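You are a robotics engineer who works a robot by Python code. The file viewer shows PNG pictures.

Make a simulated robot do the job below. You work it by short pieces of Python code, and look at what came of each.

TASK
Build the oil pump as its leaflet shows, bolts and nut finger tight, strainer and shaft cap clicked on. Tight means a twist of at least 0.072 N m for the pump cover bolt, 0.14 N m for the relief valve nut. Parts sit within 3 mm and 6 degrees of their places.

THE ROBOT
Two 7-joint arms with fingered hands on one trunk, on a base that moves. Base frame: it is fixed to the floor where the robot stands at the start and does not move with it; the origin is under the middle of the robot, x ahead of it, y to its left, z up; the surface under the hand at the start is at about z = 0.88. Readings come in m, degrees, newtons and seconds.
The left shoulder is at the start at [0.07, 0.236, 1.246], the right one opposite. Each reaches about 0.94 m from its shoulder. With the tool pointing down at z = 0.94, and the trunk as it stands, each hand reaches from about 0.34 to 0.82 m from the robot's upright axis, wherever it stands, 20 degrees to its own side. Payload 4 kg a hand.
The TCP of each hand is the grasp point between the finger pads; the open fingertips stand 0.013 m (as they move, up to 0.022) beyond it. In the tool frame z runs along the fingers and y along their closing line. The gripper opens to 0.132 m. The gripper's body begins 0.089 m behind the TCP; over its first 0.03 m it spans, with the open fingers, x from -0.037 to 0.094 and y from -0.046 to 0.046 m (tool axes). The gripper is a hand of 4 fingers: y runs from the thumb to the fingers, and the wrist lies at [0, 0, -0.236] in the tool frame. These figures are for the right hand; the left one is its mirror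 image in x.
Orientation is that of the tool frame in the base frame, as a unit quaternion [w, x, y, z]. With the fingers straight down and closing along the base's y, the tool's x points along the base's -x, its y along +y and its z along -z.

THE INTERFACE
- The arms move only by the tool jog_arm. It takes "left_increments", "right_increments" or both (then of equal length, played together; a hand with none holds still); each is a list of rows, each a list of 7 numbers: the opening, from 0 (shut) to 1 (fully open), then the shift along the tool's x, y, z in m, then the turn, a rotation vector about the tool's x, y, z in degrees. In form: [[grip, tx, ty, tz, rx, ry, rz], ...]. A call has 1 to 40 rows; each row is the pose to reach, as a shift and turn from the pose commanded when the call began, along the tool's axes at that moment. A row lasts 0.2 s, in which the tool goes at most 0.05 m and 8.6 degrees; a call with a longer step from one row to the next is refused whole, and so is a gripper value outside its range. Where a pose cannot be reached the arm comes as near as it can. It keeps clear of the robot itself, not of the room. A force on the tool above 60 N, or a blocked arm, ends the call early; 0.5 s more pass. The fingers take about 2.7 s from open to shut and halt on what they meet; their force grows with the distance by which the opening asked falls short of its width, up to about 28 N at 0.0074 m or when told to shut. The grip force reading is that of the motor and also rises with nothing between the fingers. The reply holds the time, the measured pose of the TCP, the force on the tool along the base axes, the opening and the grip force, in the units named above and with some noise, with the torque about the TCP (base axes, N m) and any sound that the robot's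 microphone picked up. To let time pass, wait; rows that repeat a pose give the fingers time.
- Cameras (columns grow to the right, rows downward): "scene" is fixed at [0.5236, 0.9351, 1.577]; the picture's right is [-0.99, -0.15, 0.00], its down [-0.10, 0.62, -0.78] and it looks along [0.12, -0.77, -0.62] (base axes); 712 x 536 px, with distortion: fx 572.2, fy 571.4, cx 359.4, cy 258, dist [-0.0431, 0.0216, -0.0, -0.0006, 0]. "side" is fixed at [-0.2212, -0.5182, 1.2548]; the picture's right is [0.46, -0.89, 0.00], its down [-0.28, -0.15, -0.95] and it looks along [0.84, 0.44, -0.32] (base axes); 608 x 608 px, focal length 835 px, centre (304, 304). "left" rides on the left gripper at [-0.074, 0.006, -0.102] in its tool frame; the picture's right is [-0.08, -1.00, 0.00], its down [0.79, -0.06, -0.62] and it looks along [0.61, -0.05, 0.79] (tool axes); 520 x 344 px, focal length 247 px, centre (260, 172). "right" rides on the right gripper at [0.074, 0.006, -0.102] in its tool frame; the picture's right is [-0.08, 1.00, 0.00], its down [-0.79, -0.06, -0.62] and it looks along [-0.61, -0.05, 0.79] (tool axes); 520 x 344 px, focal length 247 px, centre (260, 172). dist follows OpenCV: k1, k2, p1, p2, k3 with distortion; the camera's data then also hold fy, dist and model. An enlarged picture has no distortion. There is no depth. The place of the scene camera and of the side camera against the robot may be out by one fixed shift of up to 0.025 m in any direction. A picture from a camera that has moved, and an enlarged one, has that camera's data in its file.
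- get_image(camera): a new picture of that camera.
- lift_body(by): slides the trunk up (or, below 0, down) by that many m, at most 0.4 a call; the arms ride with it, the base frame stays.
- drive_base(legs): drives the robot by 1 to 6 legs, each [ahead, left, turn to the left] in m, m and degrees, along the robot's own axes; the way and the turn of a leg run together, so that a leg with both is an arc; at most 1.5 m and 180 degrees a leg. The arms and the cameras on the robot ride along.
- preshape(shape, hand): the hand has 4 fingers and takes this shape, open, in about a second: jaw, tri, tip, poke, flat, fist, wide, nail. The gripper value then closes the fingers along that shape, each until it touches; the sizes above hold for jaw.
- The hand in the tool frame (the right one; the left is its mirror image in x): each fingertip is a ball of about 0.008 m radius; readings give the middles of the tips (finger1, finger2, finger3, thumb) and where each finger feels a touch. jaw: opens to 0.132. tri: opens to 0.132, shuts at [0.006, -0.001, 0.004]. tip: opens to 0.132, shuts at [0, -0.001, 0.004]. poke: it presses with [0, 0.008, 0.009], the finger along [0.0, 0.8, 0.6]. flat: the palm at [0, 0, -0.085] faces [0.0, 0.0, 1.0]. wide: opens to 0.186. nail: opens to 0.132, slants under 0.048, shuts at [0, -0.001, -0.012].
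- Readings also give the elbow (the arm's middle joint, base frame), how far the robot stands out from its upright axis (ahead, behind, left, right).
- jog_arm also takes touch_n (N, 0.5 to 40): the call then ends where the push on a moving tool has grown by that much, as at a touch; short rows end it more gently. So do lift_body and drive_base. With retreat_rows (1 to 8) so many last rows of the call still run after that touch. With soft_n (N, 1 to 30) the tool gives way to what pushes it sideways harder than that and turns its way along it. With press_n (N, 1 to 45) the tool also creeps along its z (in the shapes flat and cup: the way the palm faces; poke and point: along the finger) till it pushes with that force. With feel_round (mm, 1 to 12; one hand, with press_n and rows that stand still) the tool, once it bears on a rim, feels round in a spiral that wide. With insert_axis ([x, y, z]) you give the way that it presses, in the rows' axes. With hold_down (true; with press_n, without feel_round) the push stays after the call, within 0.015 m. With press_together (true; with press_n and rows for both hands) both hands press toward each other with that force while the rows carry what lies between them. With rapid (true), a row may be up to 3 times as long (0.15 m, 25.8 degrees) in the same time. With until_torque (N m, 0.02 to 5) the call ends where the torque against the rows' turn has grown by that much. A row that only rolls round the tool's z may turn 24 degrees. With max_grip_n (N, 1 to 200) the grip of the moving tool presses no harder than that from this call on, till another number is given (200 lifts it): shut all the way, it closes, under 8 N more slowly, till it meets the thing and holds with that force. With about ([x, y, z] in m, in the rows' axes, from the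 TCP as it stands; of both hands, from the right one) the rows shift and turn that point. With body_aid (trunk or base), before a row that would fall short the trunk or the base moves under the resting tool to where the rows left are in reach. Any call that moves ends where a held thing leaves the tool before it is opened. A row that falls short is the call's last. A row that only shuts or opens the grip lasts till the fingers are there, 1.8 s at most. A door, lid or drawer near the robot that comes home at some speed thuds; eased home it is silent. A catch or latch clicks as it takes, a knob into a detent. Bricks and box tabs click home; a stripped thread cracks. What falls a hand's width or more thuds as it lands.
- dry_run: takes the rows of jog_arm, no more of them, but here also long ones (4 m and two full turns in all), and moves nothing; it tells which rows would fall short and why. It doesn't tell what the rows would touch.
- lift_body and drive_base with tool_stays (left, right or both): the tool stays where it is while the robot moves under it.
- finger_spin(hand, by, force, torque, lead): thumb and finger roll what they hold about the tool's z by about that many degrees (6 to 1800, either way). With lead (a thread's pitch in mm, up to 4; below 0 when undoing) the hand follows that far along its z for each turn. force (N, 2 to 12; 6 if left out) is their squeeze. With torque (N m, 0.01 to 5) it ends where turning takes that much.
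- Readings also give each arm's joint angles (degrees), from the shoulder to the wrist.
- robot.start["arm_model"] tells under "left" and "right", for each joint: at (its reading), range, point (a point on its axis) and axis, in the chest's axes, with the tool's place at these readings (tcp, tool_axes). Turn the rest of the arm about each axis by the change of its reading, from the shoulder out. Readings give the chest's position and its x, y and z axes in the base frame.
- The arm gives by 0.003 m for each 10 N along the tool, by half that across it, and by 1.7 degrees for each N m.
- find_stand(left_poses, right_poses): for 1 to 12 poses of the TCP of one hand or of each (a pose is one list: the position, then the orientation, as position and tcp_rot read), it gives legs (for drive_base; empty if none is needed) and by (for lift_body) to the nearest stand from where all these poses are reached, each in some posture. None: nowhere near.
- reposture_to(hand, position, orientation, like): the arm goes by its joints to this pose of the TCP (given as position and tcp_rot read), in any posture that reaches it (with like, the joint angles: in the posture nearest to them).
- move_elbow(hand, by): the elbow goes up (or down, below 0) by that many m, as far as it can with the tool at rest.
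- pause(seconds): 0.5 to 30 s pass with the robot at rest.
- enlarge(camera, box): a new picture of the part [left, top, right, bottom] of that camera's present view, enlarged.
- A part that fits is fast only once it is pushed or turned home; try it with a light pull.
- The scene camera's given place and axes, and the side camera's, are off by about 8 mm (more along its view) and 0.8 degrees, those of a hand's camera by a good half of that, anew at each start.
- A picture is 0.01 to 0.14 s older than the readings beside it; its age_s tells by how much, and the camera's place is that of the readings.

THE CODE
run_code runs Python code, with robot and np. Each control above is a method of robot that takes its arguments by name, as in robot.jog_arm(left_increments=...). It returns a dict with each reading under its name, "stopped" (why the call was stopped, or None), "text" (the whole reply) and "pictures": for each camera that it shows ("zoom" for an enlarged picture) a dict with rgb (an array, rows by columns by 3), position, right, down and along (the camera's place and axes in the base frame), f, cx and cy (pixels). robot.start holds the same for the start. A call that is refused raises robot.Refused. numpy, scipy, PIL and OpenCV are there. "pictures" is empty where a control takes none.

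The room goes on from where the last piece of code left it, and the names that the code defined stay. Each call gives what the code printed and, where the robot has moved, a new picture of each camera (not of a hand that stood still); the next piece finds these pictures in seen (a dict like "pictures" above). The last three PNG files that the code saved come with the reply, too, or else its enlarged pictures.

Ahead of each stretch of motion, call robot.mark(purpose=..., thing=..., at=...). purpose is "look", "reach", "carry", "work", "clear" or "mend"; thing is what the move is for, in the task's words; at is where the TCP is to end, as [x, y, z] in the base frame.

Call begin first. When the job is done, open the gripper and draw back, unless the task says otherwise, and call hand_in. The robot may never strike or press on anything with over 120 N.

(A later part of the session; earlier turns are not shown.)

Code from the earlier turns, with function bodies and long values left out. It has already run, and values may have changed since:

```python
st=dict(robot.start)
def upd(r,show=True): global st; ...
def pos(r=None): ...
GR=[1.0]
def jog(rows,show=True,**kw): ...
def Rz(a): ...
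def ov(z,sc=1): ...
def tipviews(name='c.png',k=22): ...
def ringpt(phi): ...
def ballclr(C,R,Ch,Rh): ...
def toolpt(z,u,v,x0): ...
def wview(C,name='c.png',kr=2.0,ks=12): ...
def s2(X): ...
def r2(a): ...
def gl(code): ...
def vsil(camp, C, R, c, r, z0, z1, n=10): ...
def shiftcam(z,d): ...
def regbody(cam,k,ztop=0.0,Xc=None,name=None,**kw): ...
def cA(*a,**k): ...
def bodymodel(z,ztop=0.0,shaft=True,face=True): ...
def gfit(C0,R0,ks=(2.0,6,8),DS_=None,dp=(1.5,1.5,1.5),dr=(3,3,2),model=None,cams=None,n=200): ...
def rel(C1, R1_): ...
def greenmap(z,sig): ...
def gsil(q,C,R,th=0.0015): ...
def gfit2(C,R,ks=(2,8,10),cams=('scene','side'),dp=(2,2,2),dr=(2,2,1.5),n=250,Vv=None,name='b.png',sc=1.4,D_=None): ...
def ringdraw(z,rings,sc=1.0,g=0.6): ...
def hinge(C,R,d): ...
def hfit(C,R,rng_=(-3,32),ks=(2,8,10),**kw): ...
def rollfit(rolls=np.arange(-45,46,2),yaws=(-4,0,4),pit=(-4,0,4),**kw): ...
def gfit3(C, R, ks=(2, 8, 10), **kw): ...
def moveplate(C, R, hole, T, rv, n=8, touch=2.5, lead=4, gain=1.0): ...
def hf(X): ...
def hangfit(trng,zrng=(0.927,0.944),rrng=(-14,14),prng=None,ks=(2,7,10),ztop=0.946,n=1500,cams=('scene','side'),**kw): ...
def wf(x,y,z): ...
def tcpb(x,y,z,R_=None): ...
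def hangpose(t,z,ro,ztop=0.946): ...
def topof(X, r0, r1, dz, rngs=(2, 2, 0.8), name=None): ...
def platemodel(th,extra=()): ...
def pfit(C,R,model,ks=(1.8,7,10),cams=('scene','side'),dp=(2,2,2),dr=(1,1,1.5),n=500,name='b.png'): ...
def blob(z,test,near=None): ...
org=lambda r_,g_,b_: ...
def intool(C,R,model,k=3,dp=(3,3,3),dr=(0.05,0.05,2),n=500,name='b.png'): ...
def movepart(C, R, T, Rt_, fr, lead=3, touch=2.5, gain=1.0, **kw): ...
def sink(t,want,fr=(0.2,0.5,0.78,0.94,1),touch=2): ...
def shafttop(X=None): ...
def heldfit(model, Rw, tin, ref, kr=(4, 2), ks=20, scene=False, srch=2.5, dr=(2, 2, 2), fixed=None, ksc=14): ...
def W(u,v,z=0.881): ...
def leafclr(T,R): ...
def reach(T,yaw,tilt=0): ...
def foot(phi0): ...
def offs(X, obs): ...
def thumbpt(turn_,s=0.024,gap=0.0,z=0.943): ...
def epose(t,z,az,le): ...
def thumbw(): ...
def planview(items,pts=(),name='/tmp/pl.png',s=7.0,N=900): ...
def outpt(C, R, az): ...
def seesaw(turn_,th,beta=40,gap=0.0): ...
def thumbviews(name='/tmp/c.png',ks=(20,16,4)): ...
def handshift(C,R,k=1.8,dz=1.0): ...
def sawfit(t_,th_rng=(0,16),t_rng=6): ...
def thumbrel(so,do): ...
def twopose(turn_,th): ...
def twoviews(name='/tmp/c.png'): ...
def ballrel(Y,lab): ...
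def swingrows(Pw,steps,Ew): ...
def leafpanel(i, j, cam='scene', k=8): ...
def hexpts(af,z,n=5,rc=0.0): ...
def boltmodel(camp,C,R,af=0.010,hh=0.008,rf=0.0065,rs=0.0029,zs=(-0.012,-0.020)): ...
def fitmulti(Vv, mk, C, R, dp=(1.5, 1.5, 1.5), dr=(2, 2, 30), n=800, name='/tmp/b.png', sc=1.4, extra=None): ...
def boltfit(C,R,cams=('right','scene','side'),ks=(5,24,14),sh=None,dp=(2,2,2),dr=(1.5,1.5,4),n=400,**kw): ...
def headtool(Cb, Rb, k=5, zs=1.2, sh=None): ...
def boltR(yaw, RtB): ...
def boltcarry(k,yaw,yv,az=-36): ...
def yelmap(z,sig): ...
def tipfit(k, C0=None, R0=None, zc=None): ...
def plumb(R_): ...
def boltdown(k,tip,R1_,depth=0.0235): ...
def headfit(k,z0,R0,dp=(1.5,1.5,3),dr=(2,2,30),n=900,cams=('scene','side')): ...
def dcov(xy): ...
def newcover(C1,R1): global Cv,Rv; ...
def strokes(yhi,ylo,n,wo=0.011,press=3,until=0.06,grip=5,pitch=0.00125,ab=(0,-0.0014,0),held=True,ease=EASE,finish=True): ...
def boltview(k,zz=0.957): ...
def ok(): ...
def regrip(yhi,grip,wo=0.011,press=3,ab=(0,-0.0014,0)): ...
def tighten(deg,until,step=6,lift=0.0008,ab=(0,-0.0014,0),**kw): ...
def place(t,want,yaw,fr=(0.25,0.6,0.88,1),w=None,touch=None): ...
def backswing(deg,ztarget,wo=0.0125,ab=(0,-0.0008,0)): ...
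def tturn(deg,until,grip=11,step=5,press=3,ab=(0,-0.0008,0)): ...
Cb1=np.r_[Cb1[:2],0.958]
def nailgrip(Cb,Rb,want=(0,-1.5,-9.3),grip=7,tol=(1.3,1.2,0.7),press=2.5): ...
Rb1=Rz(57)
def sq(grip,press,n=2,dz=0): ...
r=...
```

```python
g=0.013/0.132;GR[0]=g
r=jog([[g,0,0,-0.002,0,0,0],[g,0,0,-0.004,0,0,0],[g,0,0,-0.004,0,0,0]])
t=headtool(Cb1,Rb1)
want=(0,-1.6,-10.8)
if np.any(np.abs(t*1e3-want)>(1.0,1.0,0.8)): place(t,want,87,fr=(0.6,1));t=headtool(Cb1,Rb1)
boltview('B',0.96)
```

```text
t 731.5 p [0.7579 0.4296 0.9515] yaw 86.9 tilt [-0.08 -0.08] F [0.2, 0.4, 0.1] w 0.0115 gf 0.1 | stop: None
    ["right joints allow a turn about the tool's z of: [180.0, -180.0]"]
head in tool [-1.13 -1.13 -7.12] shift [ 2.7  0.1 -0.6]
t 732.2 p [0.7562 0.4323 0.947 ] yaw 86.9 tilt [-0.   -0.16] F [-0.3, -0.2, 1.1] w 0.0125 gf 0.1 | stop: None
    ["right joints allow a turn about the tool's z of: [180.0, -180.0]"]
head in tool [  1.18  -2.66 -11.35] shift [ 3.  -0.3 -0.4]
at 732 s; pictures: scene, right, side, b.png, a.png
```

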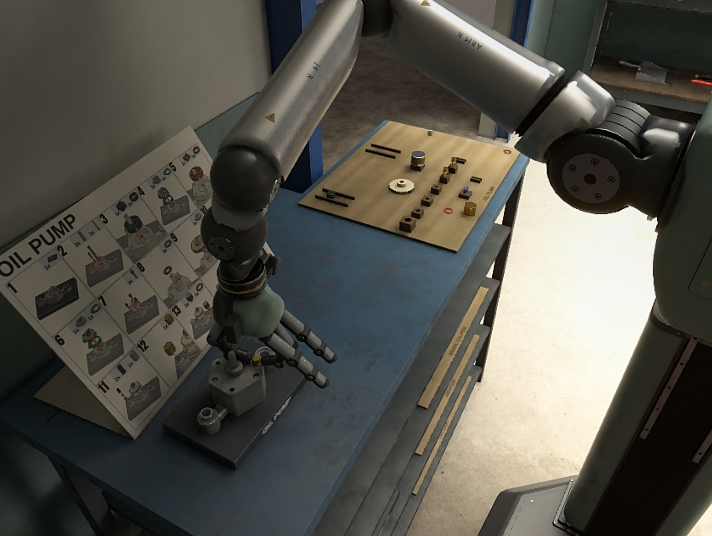

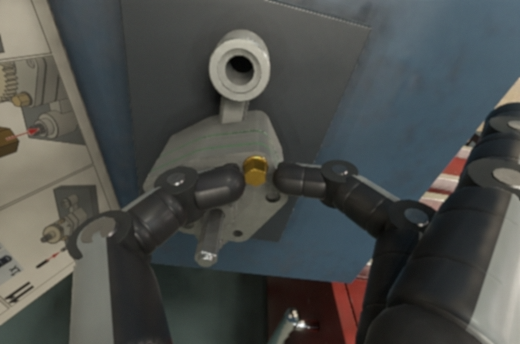

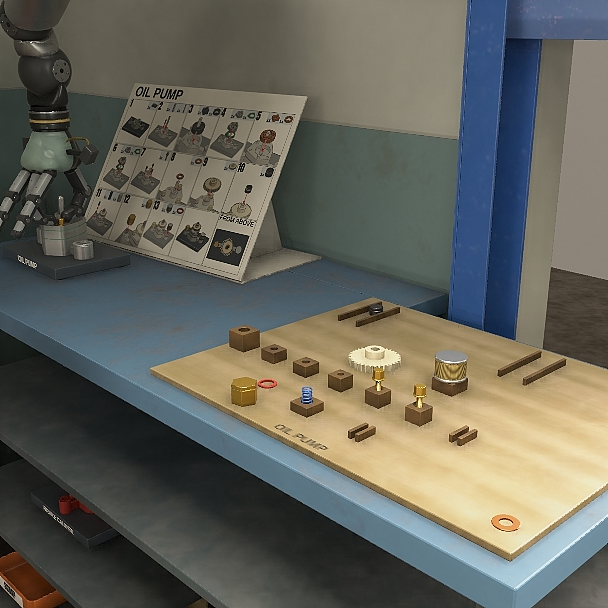

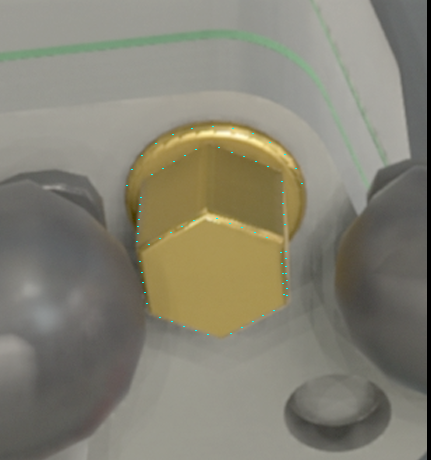

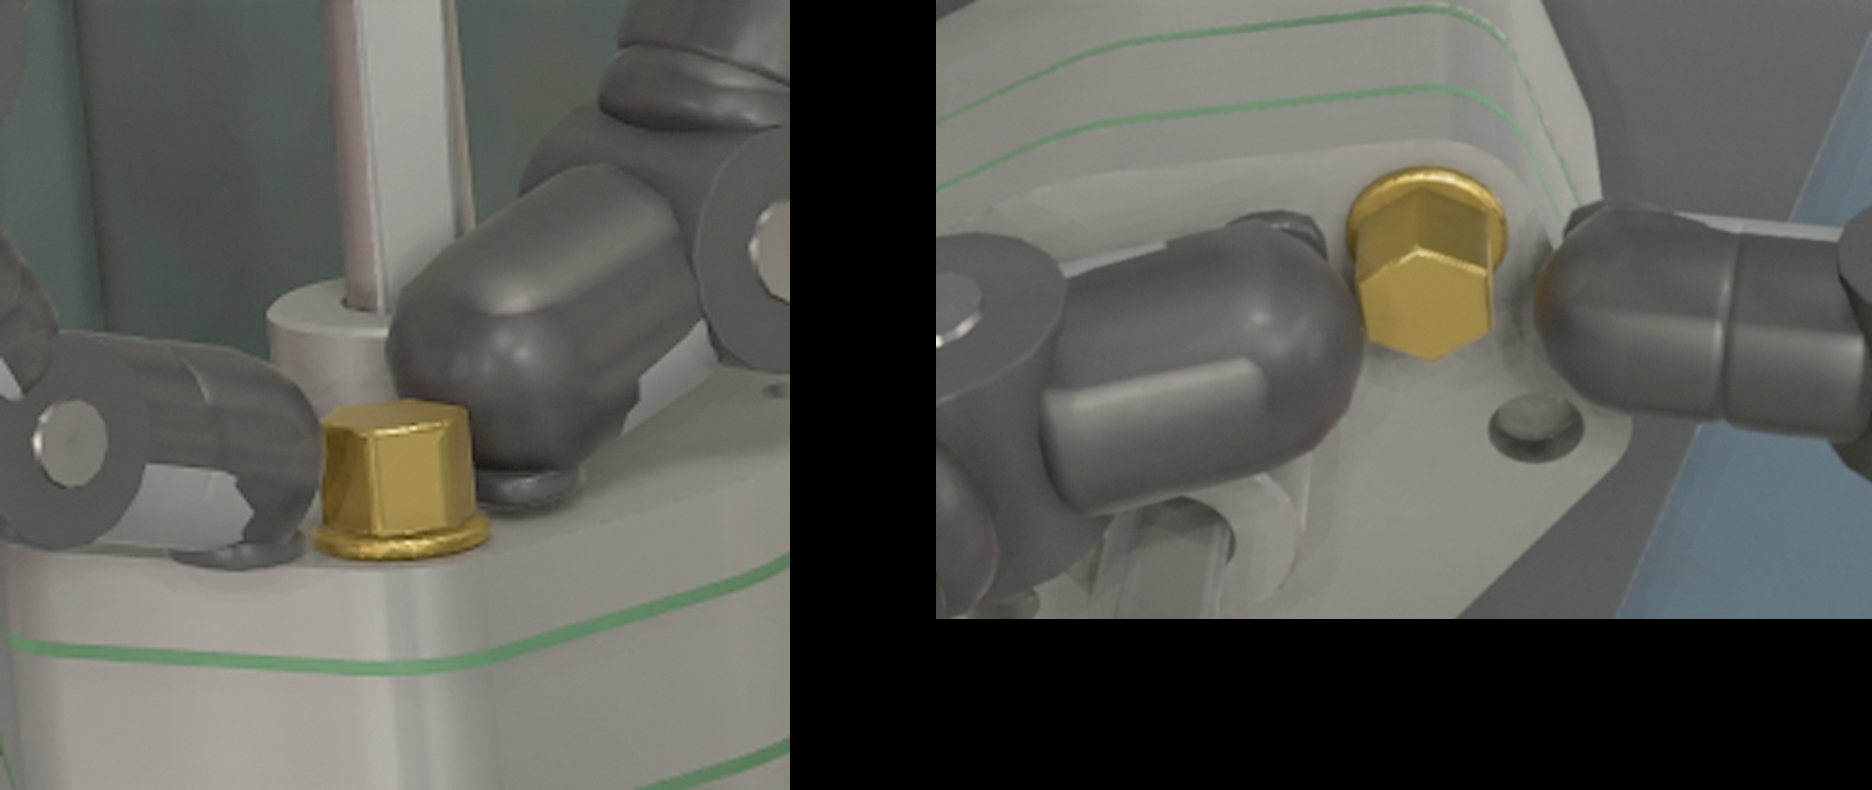

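```python
z0=pos()[2];r=jog([[0,0.0006,-0.0009,0,0,0,0]]*2,press_n=3,max_grip_n=3);print('rose',round((pos()[2]-z0)*1e3,1),st['right_ft_torque'],(np.array(st['right_fingertips'])[[1,3]]*1e3).round(1).tolist())
boltview('B',0.96)
```

```text
t 733.1 p [0.7567 0.4318 0.9469] yaw 86.9 tilt [-0.08 -0.08] F [0.8, 1.2, 0.3] w 0.0068 gf 2.7 | stop: None
    ['right_touch: [-, [-0.0003, 0.0037, -0.0108], -, [-0.0001, -0.0056, -0.0114]]', "right joints allow a turn about the tool's z of: [180.0, -180.0]"]
rose -0.1 [0.0, -0.02, 0.01] [[0.3, 9.5, -10.9], [0.2, -14.5, -11.7]]
at 733 s; pictures: scene, right, side, a.png
```

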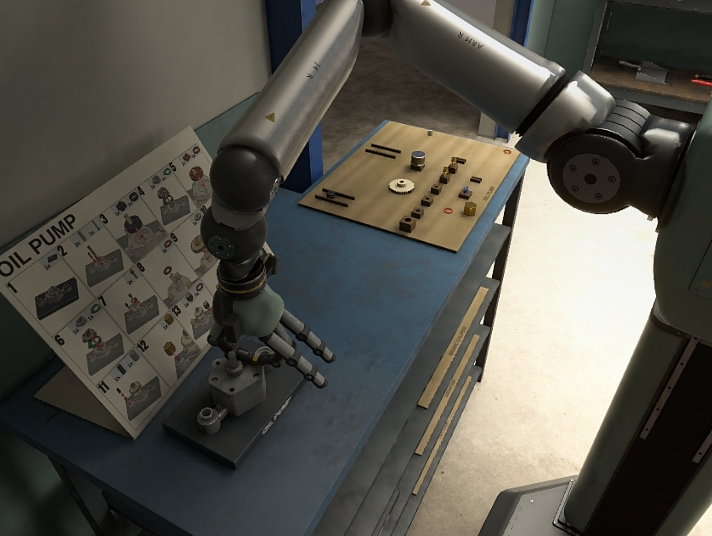

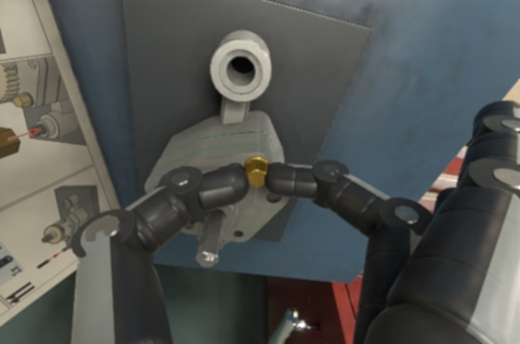

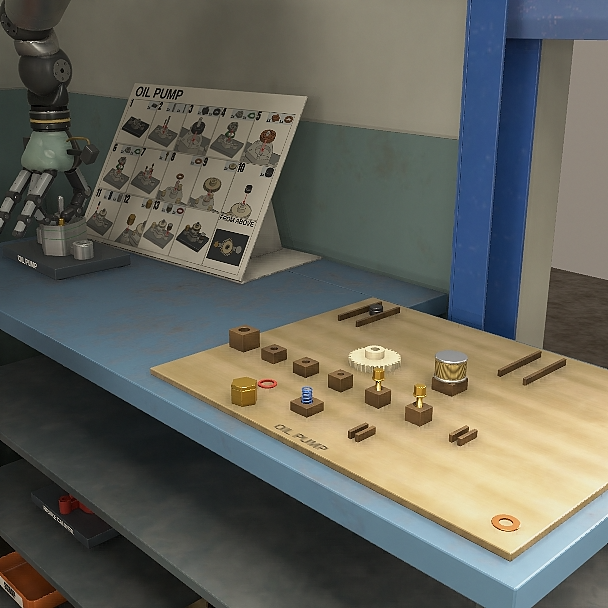

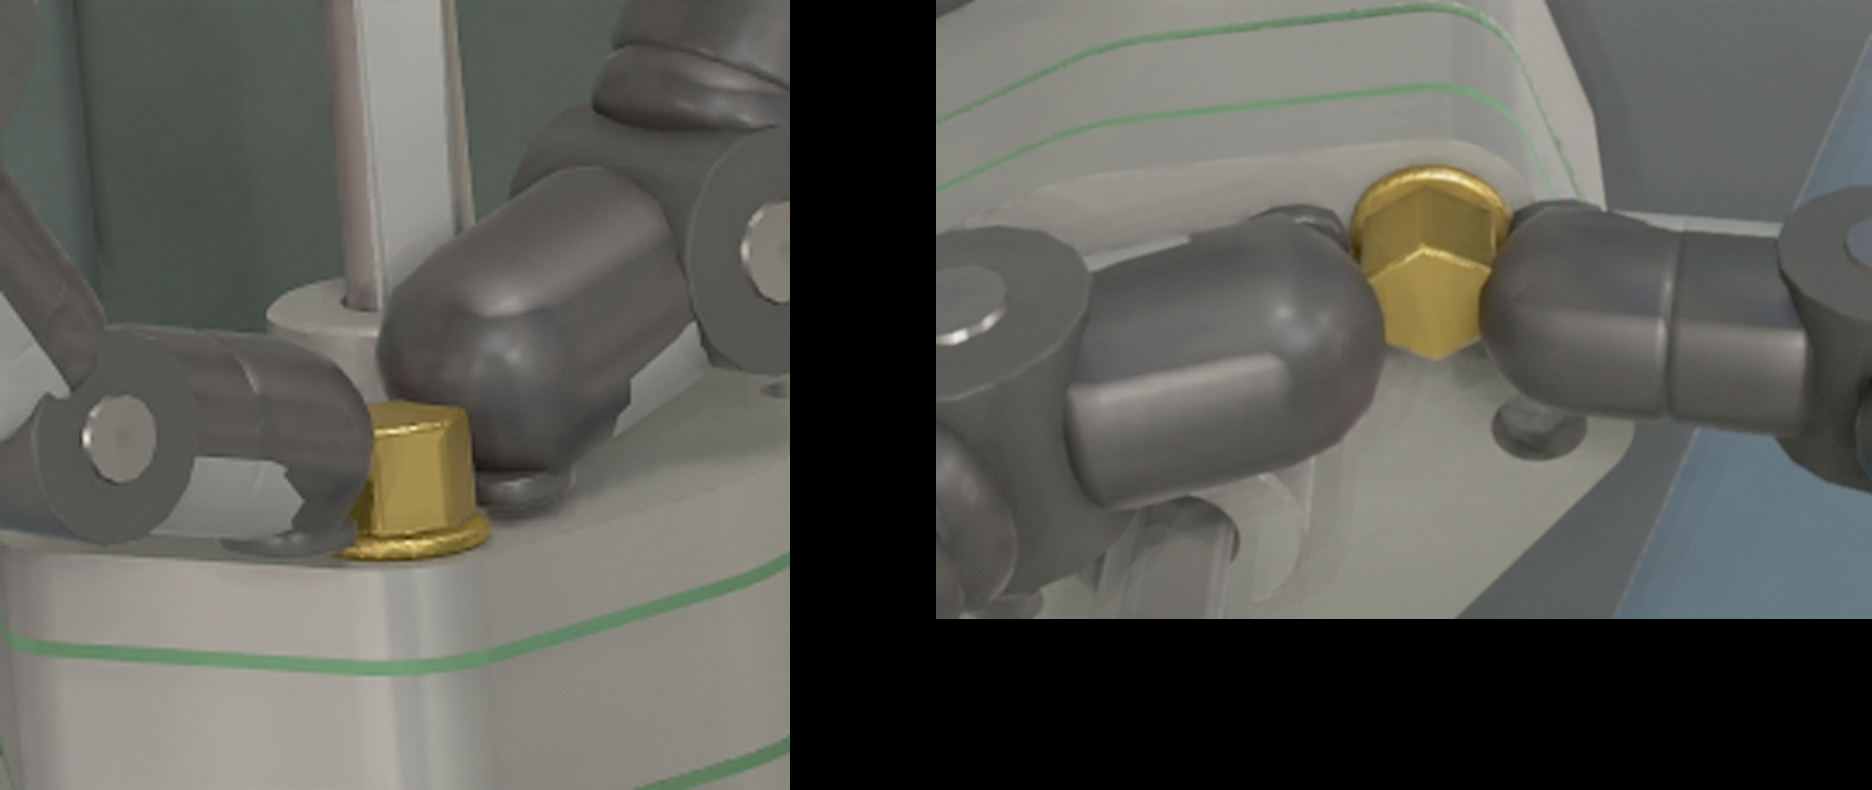

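```python
for gN in (5.5,8.5,12):
    r=sq(gN,2,2,0.0)
    tc=st.get('right_touch')
    if not tc or tc[1] is None or tc[3] is None or st['right_ft_force'][2]>4.5: break
boltview('B',0.96)
```

```text
t 734.0 p [0.7589 0.432  0.9459] yaw 86.9 tilt [-0.   -0.16] F [-0.2, 0.2, 0.9] w 0.0057 gf 5.5 | stop: None
    ['left_mean force: [-0.14, -0.03, -0.34]', 'right_mean force: [-0.14, 0.88, 0.96]', 'right_touch: [-, [0.0004, 0.0046, -0.0108], -, [-0.0007, -0.005, -0.0113]]', "right joints allow a turn about the tool's z of: [180.0, -180.0]"]
rose -1.0 [-0.02, 0.01, -0.02] [[0.3, 9.5, -10.9], [0.8, -13.0, -13.6]]
t 734.8 p [0.7587 0.4319 0.9455] yaw 86.9 tilt [-0.   -0.16] F [0.9, 2.3, 2.7] w 0.0056 gf 8.2 | stop: None
    ['left_mean force: [0.32, -0.06, -0.04]', 'right_mean force: [0.1, 1.67, 1.54]', 'right_touch: [-, [-0.0003, 0.0041, -0.0104], -, [0.0001, -0.006, -0.0122]]', "right joints allow a turn about the tool's z of: [180.0, -180.0]"]
rose -0.4 [0.0, 0.0, 0.01] [[0.3, 9.5, -10.9], [0.8, -13.0, -13.6]]
t 735.4 p [0.7586 0.4319 0.9454] yaw 86.9 tilt [-0.08 -0.08] F [0.6, 1.8, 2.9] w 0.0056 gf 12.0 | stop: None
    ['left_mean force: [-0.29, -0.1, 0.16]', 'right_mean force: [0.66, 2.07, 2.65]', 'right_touch: [-, [0.0, 0.0048, -0.0086], -, [-0.0001, -0.0057, -0.0124]]', "right joints allow a turn about the tool's z of: [180.0, -180.0]"]
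rose -0.1 [-0.05, 0.06, -0.01] [[0.3, 9.5, -10.9], [0.4, -11.8, -13.4]]
at 735 s; pictures: scene, side, a.png
```

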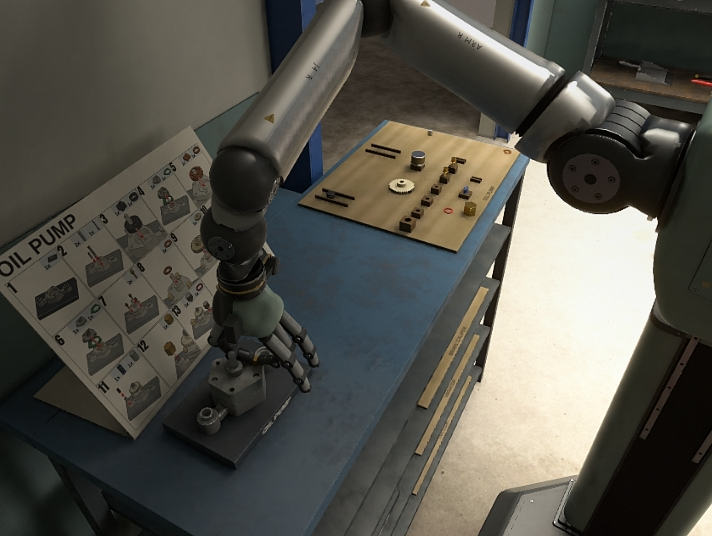

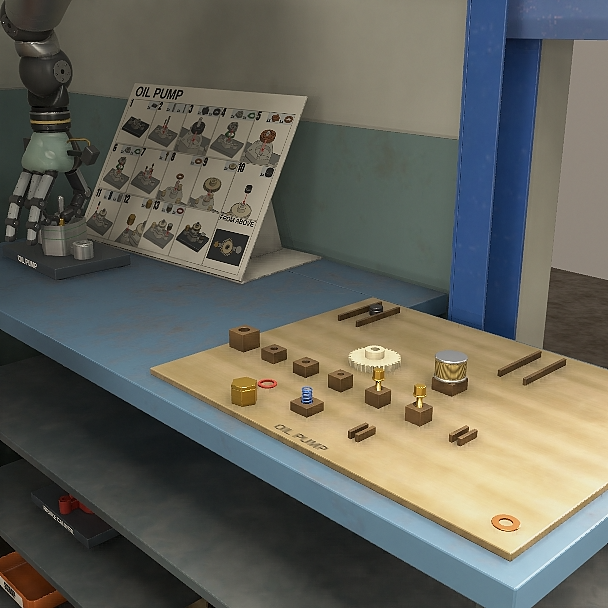

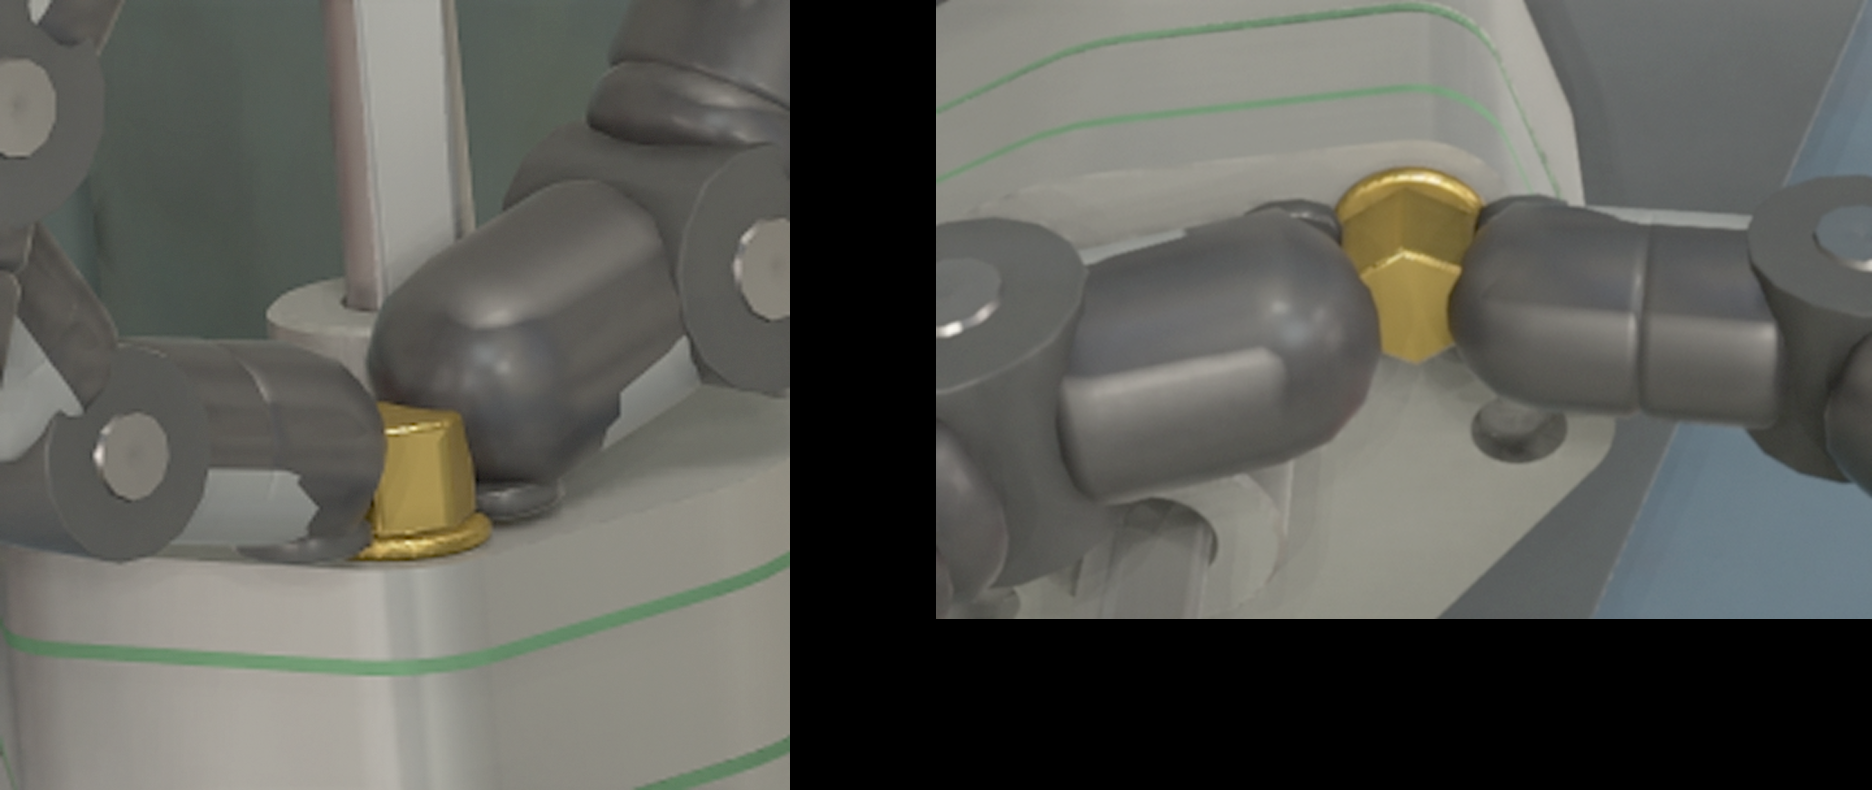

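```python
robot.mark(purpose='work',thing='pump cover bolt',at=[0.759,0.431,0.946])
def tstep(deg,until=0.10,step=3.5,press=2,ab=(0,-0.0008,0),**kw):
    n=int(np.ceil(abs(deg)/step));r=jog([[0,0,0,0,0,0,float(deg*i/n)] for i in range(1,n+1)],press_n=press,until_torque=until,about=list(ab),**kw)
    print('torque',st['right_ft_torque'],(np.array(st['right_fingertips'])[[1,3]]*1e3).round(1).tolist());return r
r=tstep(10)
boltview('B',0.96)
```

```text
t 736.5 p [0.76   0.4295 0.9495] yaw 77.1 tilt [-0.07  0.09] F [3.4, -1.5, 11.5] w 0.0034 gf 11.5 | stop: None
    ['right_touch: [-, [0.0004, 0.0005, -0.0107], -, -]', "right joints allow a turn about the tool's z of: [170.0, -190.0]"]
torque [0.02, 0.05, -0.01] [[-0.1, 2.0, -17.5], [0.0, -10.1, -15.2]]
at 737 s; pictures: scene, right, side, a.png
```

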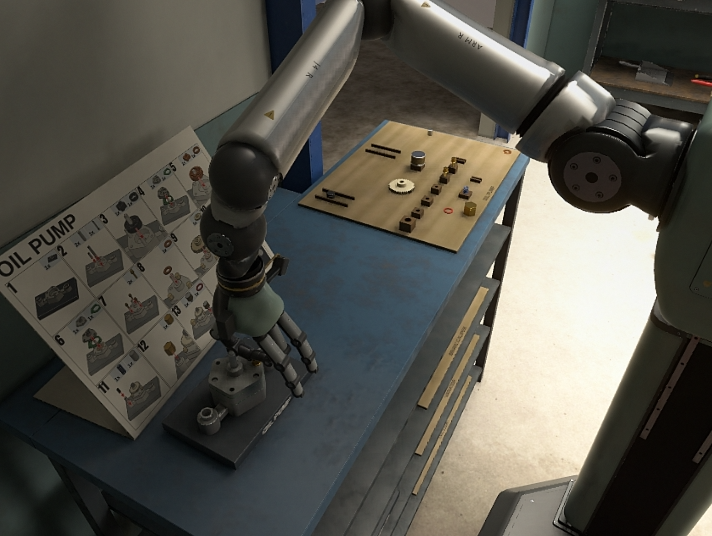

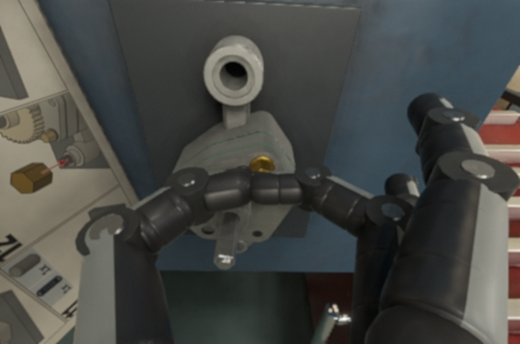

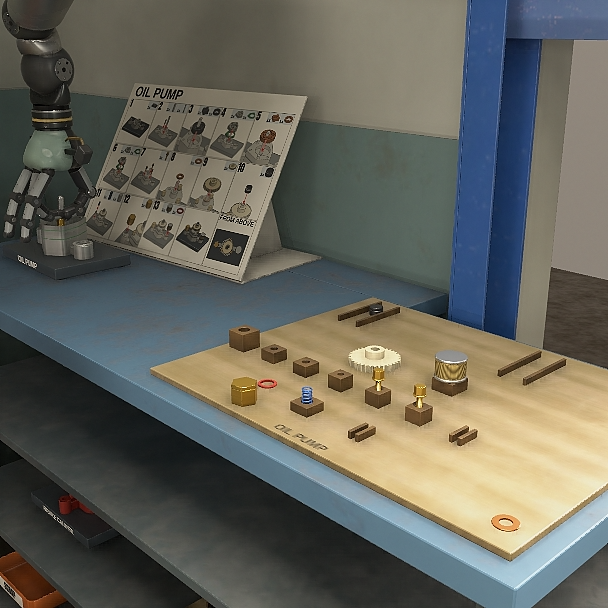

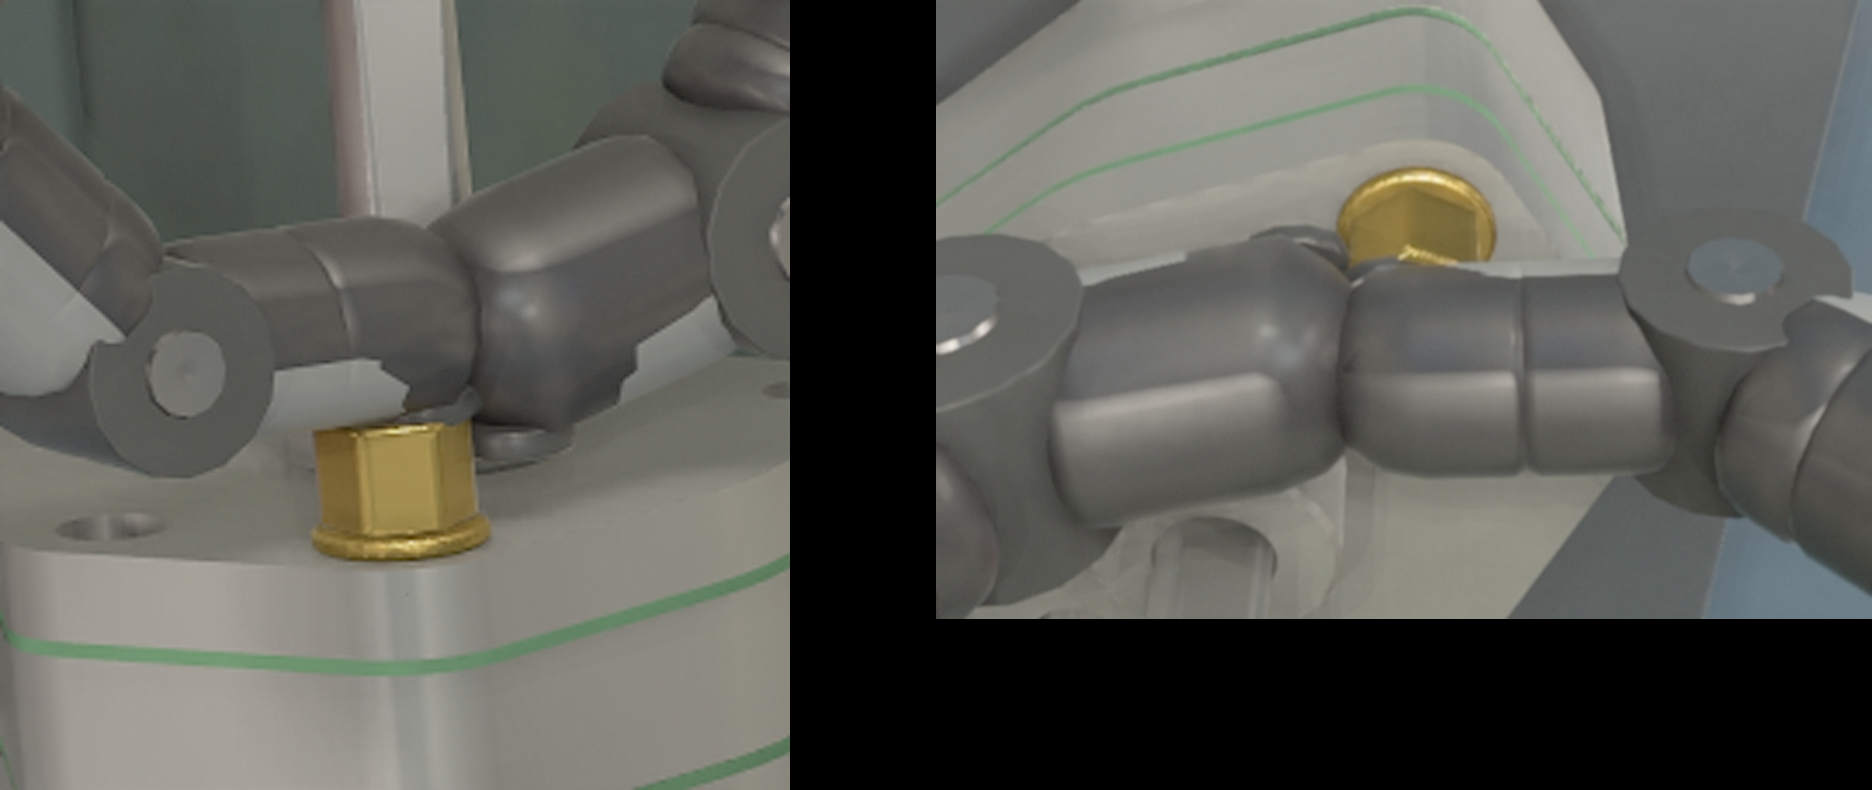

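```python
robot.mark(purpose='mend',thing='pump cover bolt',at=[0.759,0.431,0.945])
g=0.013/0.132;GR[0]=g
r=jog([[g,0,0,-0.002,0,0,0],[g,0,0,-0.003,0,0,0],[g,0,0,-0.003,0,0,0]])
Rb1=Rz(47)
t=headtool(Cb1,Rb1)
want=(0,-1.6,-11.3)
if np.any(np.abs(t*1e3-want)>(0.8,1.0,0.8)): place(t,want,77,fr=(0.6,1));t=headtool(Cb1,Rb1)
boltview('B',0.96)
```

```text
t 737.8 p [0.7581 0.4304 0.9478] yaw 77.2 tilt [-0.16  0.02] F [-0.3, -0.2, -0.2] w 0.0155 gf 0.1 | stop: None
    ["right joints allow a turn about the tool's z of: [170.0, -190.0]"]
head in tool [ -0.63  -1.58 -11.14] shift [ 2.   0.1 -0.9]
at 738 s; pictures: scene, right, side, b.png, a.png
```

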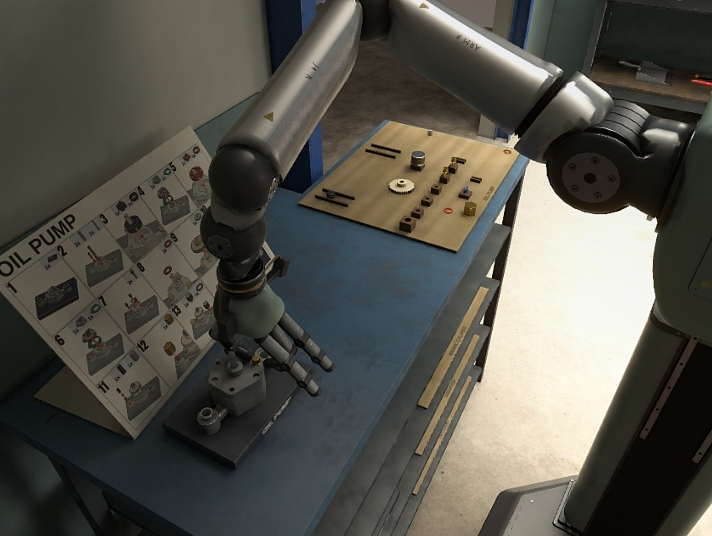

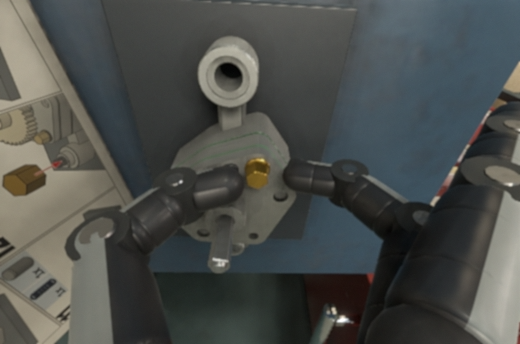

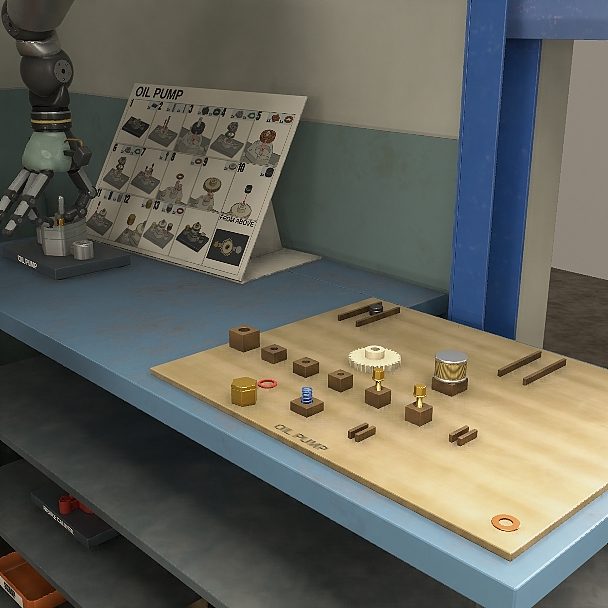

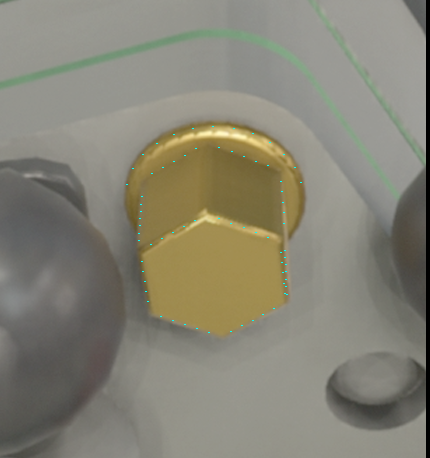

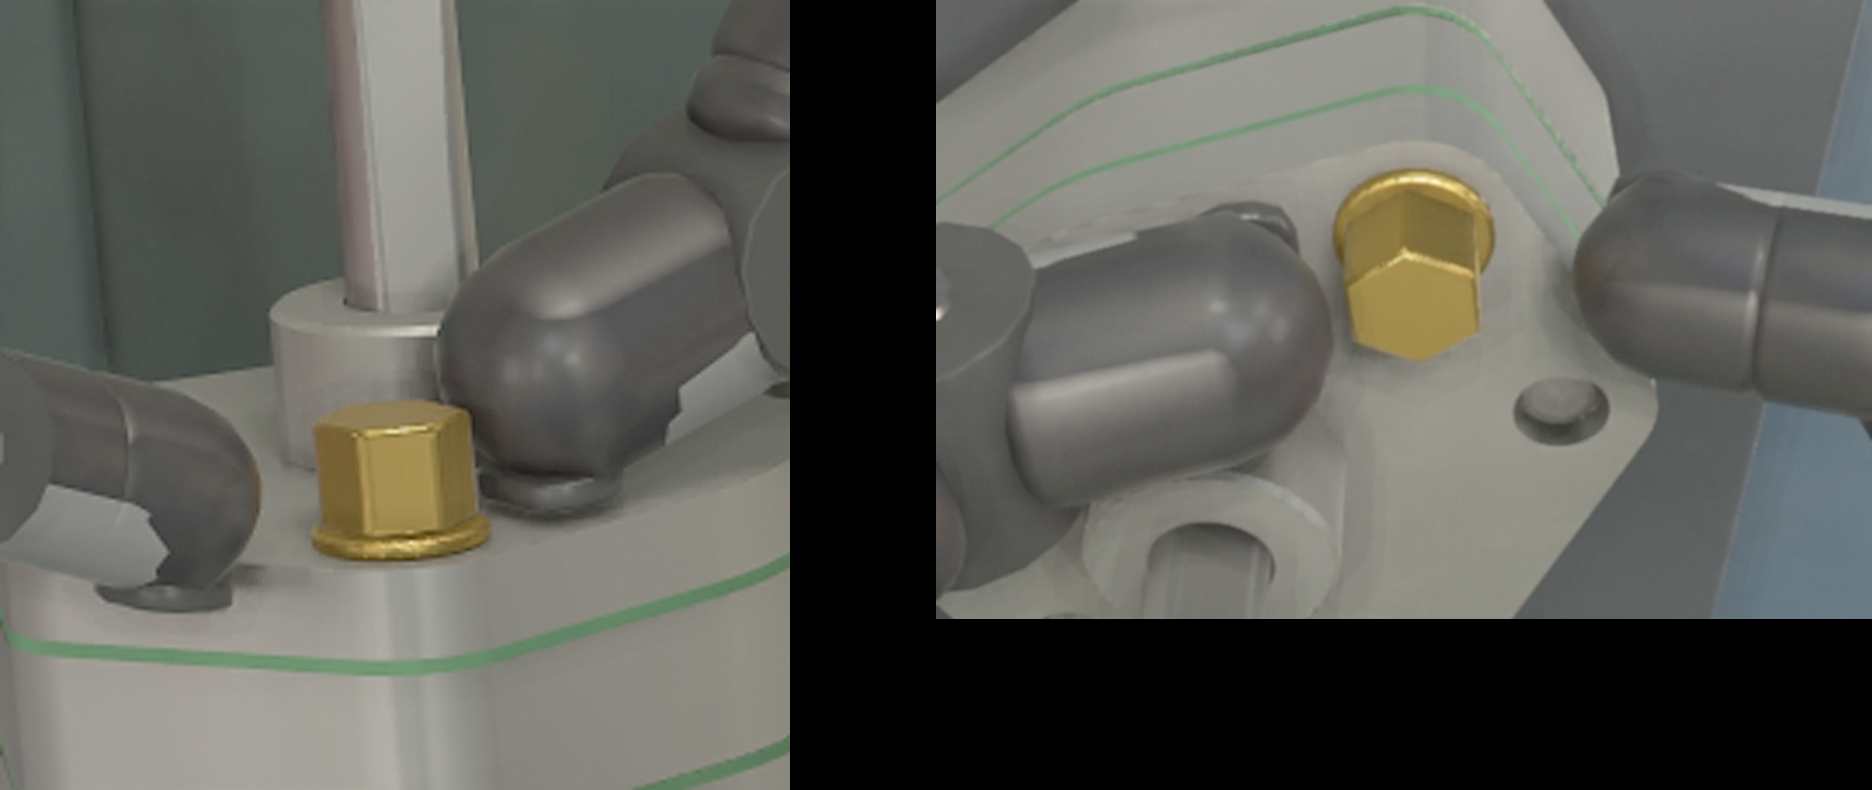

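```python
g=0.0105/0.132;GR[0]=g
r=jog([[GR[0]*1.2,0,0,-0.003,0,0,0],[g,-0.0002,0,-0.003,0,0,0],[g,-0.0004,0,-0.003,0,0,0],[g,-0.0004,0,-0.001,0,0,0],[g,-0.0004,0,0.0003,0,0,0]])
print((np.array(st['right_fingertips'])[[1,3]]*1e3).round(1).tolist())
t=headtool(Cb1,Rb1)
if abs(t[0])<0.0015 and st['right_fingertips'][1][1]<0.0145:
    r=sq(3,3,2)
    tc=st.get('right_touch')
    if tc and tc[1] is not None and tc[3] is not None: r=sq(3.5,12,5)
boltview('B',0.96)
```

```text
t 739.4 p [0.7589 0.4331 0.9482] yaw 77.2 tilt [-0.14  0.18] F [-0.4, 1.0, -0.1] w 0.0101 gf 0.0 | stop: None
    ["right joints allow a turn about the tool's z of: [170.0, -190.0]"]
[[1.1, 12.9, -11.4], [0.4, -14.4, -12.1]]
head in tool [  1.74  -0.73 -10.66] shift [ 2.5 -0.4 -0.9]
at 739 s; pictures: scene, right, side, b.png, a.png
```

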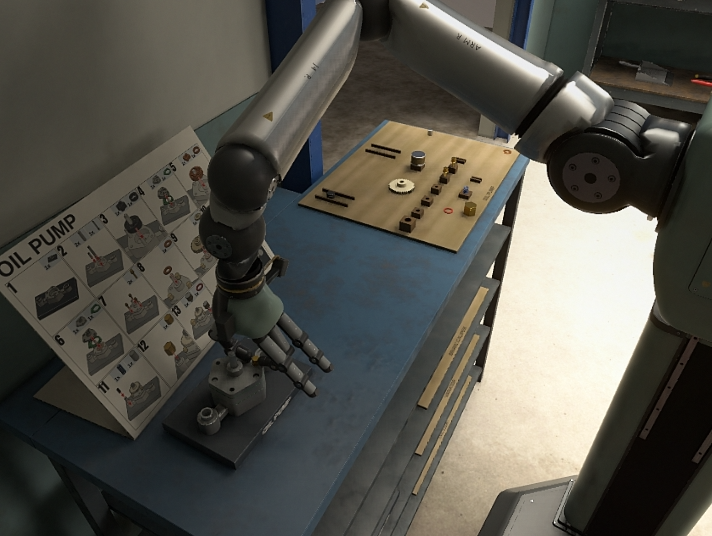

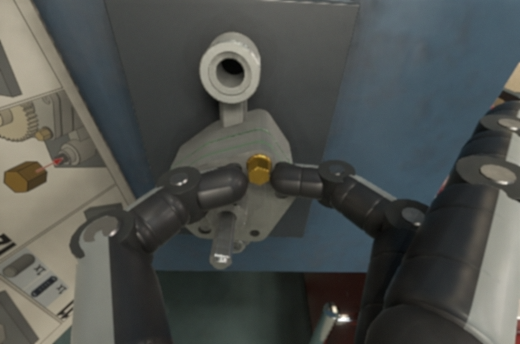

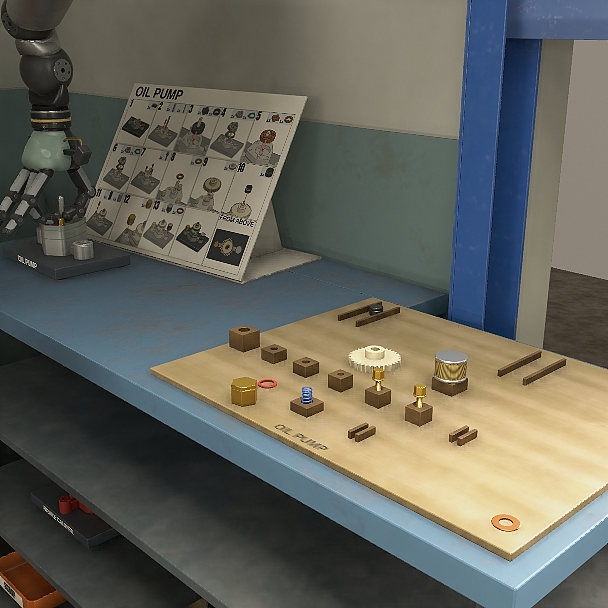

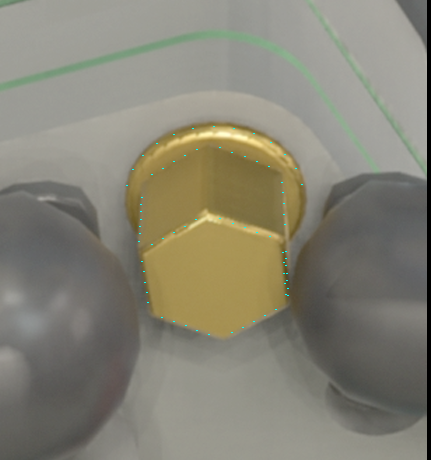

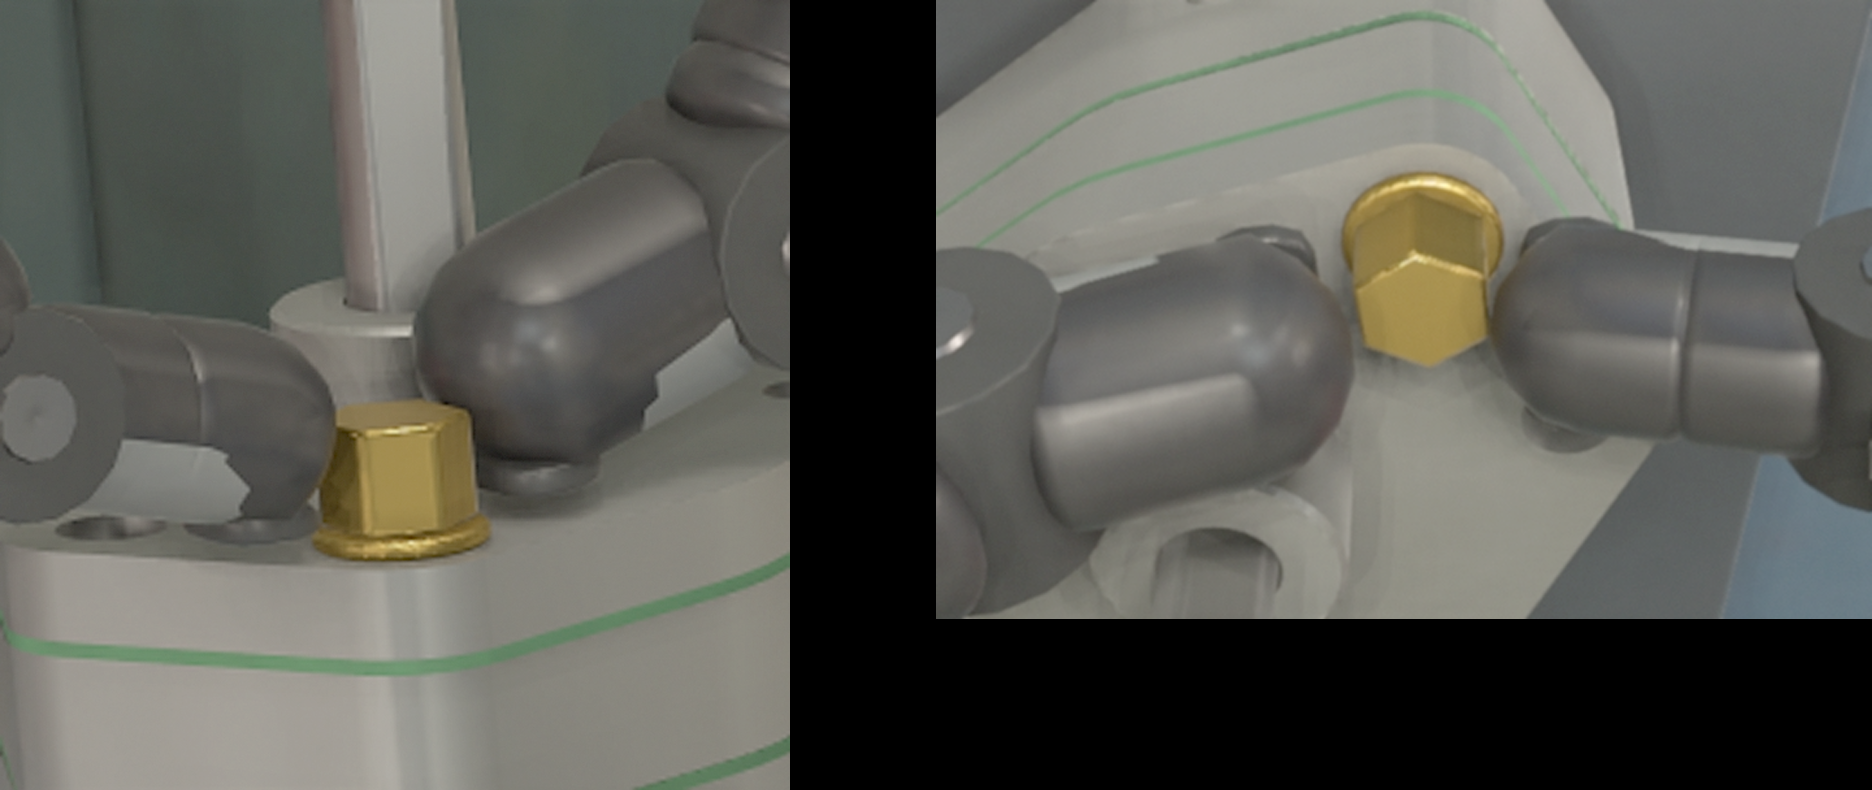

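```python
r=jog([[g,0.0008,0.0004,0.0005,0,0,0]]*5,press_n=10)
print((np.array(st['right_fingertips'])[[1,3]]*1e3).round(1).tolist(),st['right_ft_torque'])
t=headtool(Cb1,Rb1)
boltview('B',0.96)
```

```text
t 740.7 p [0.7586 0.4311 0.9436] yaw 77.2 tilt [0.11 0.23] F [0.3, -0.4, 6.3] w 0.0121 gf 0.2 | stop: None
    ['left_mean force: [0.32, 0.25, -0.14]', 'right_mean force: [0.26, -0.44, 6.64]', "right joints allow a turn about the tool's z of: [170.0, -200.0]"]
[[0.9, 12.2, -11.7], [-0.4, -13.0, -13.7]] [-0.04, 0.02, 0.01]
head in tool [  0.64  -1.14 -15.15] shift [ 2.2  0.6 -0.7]
at 741 s; pictures: scene, right, side, b.png, a.png
```

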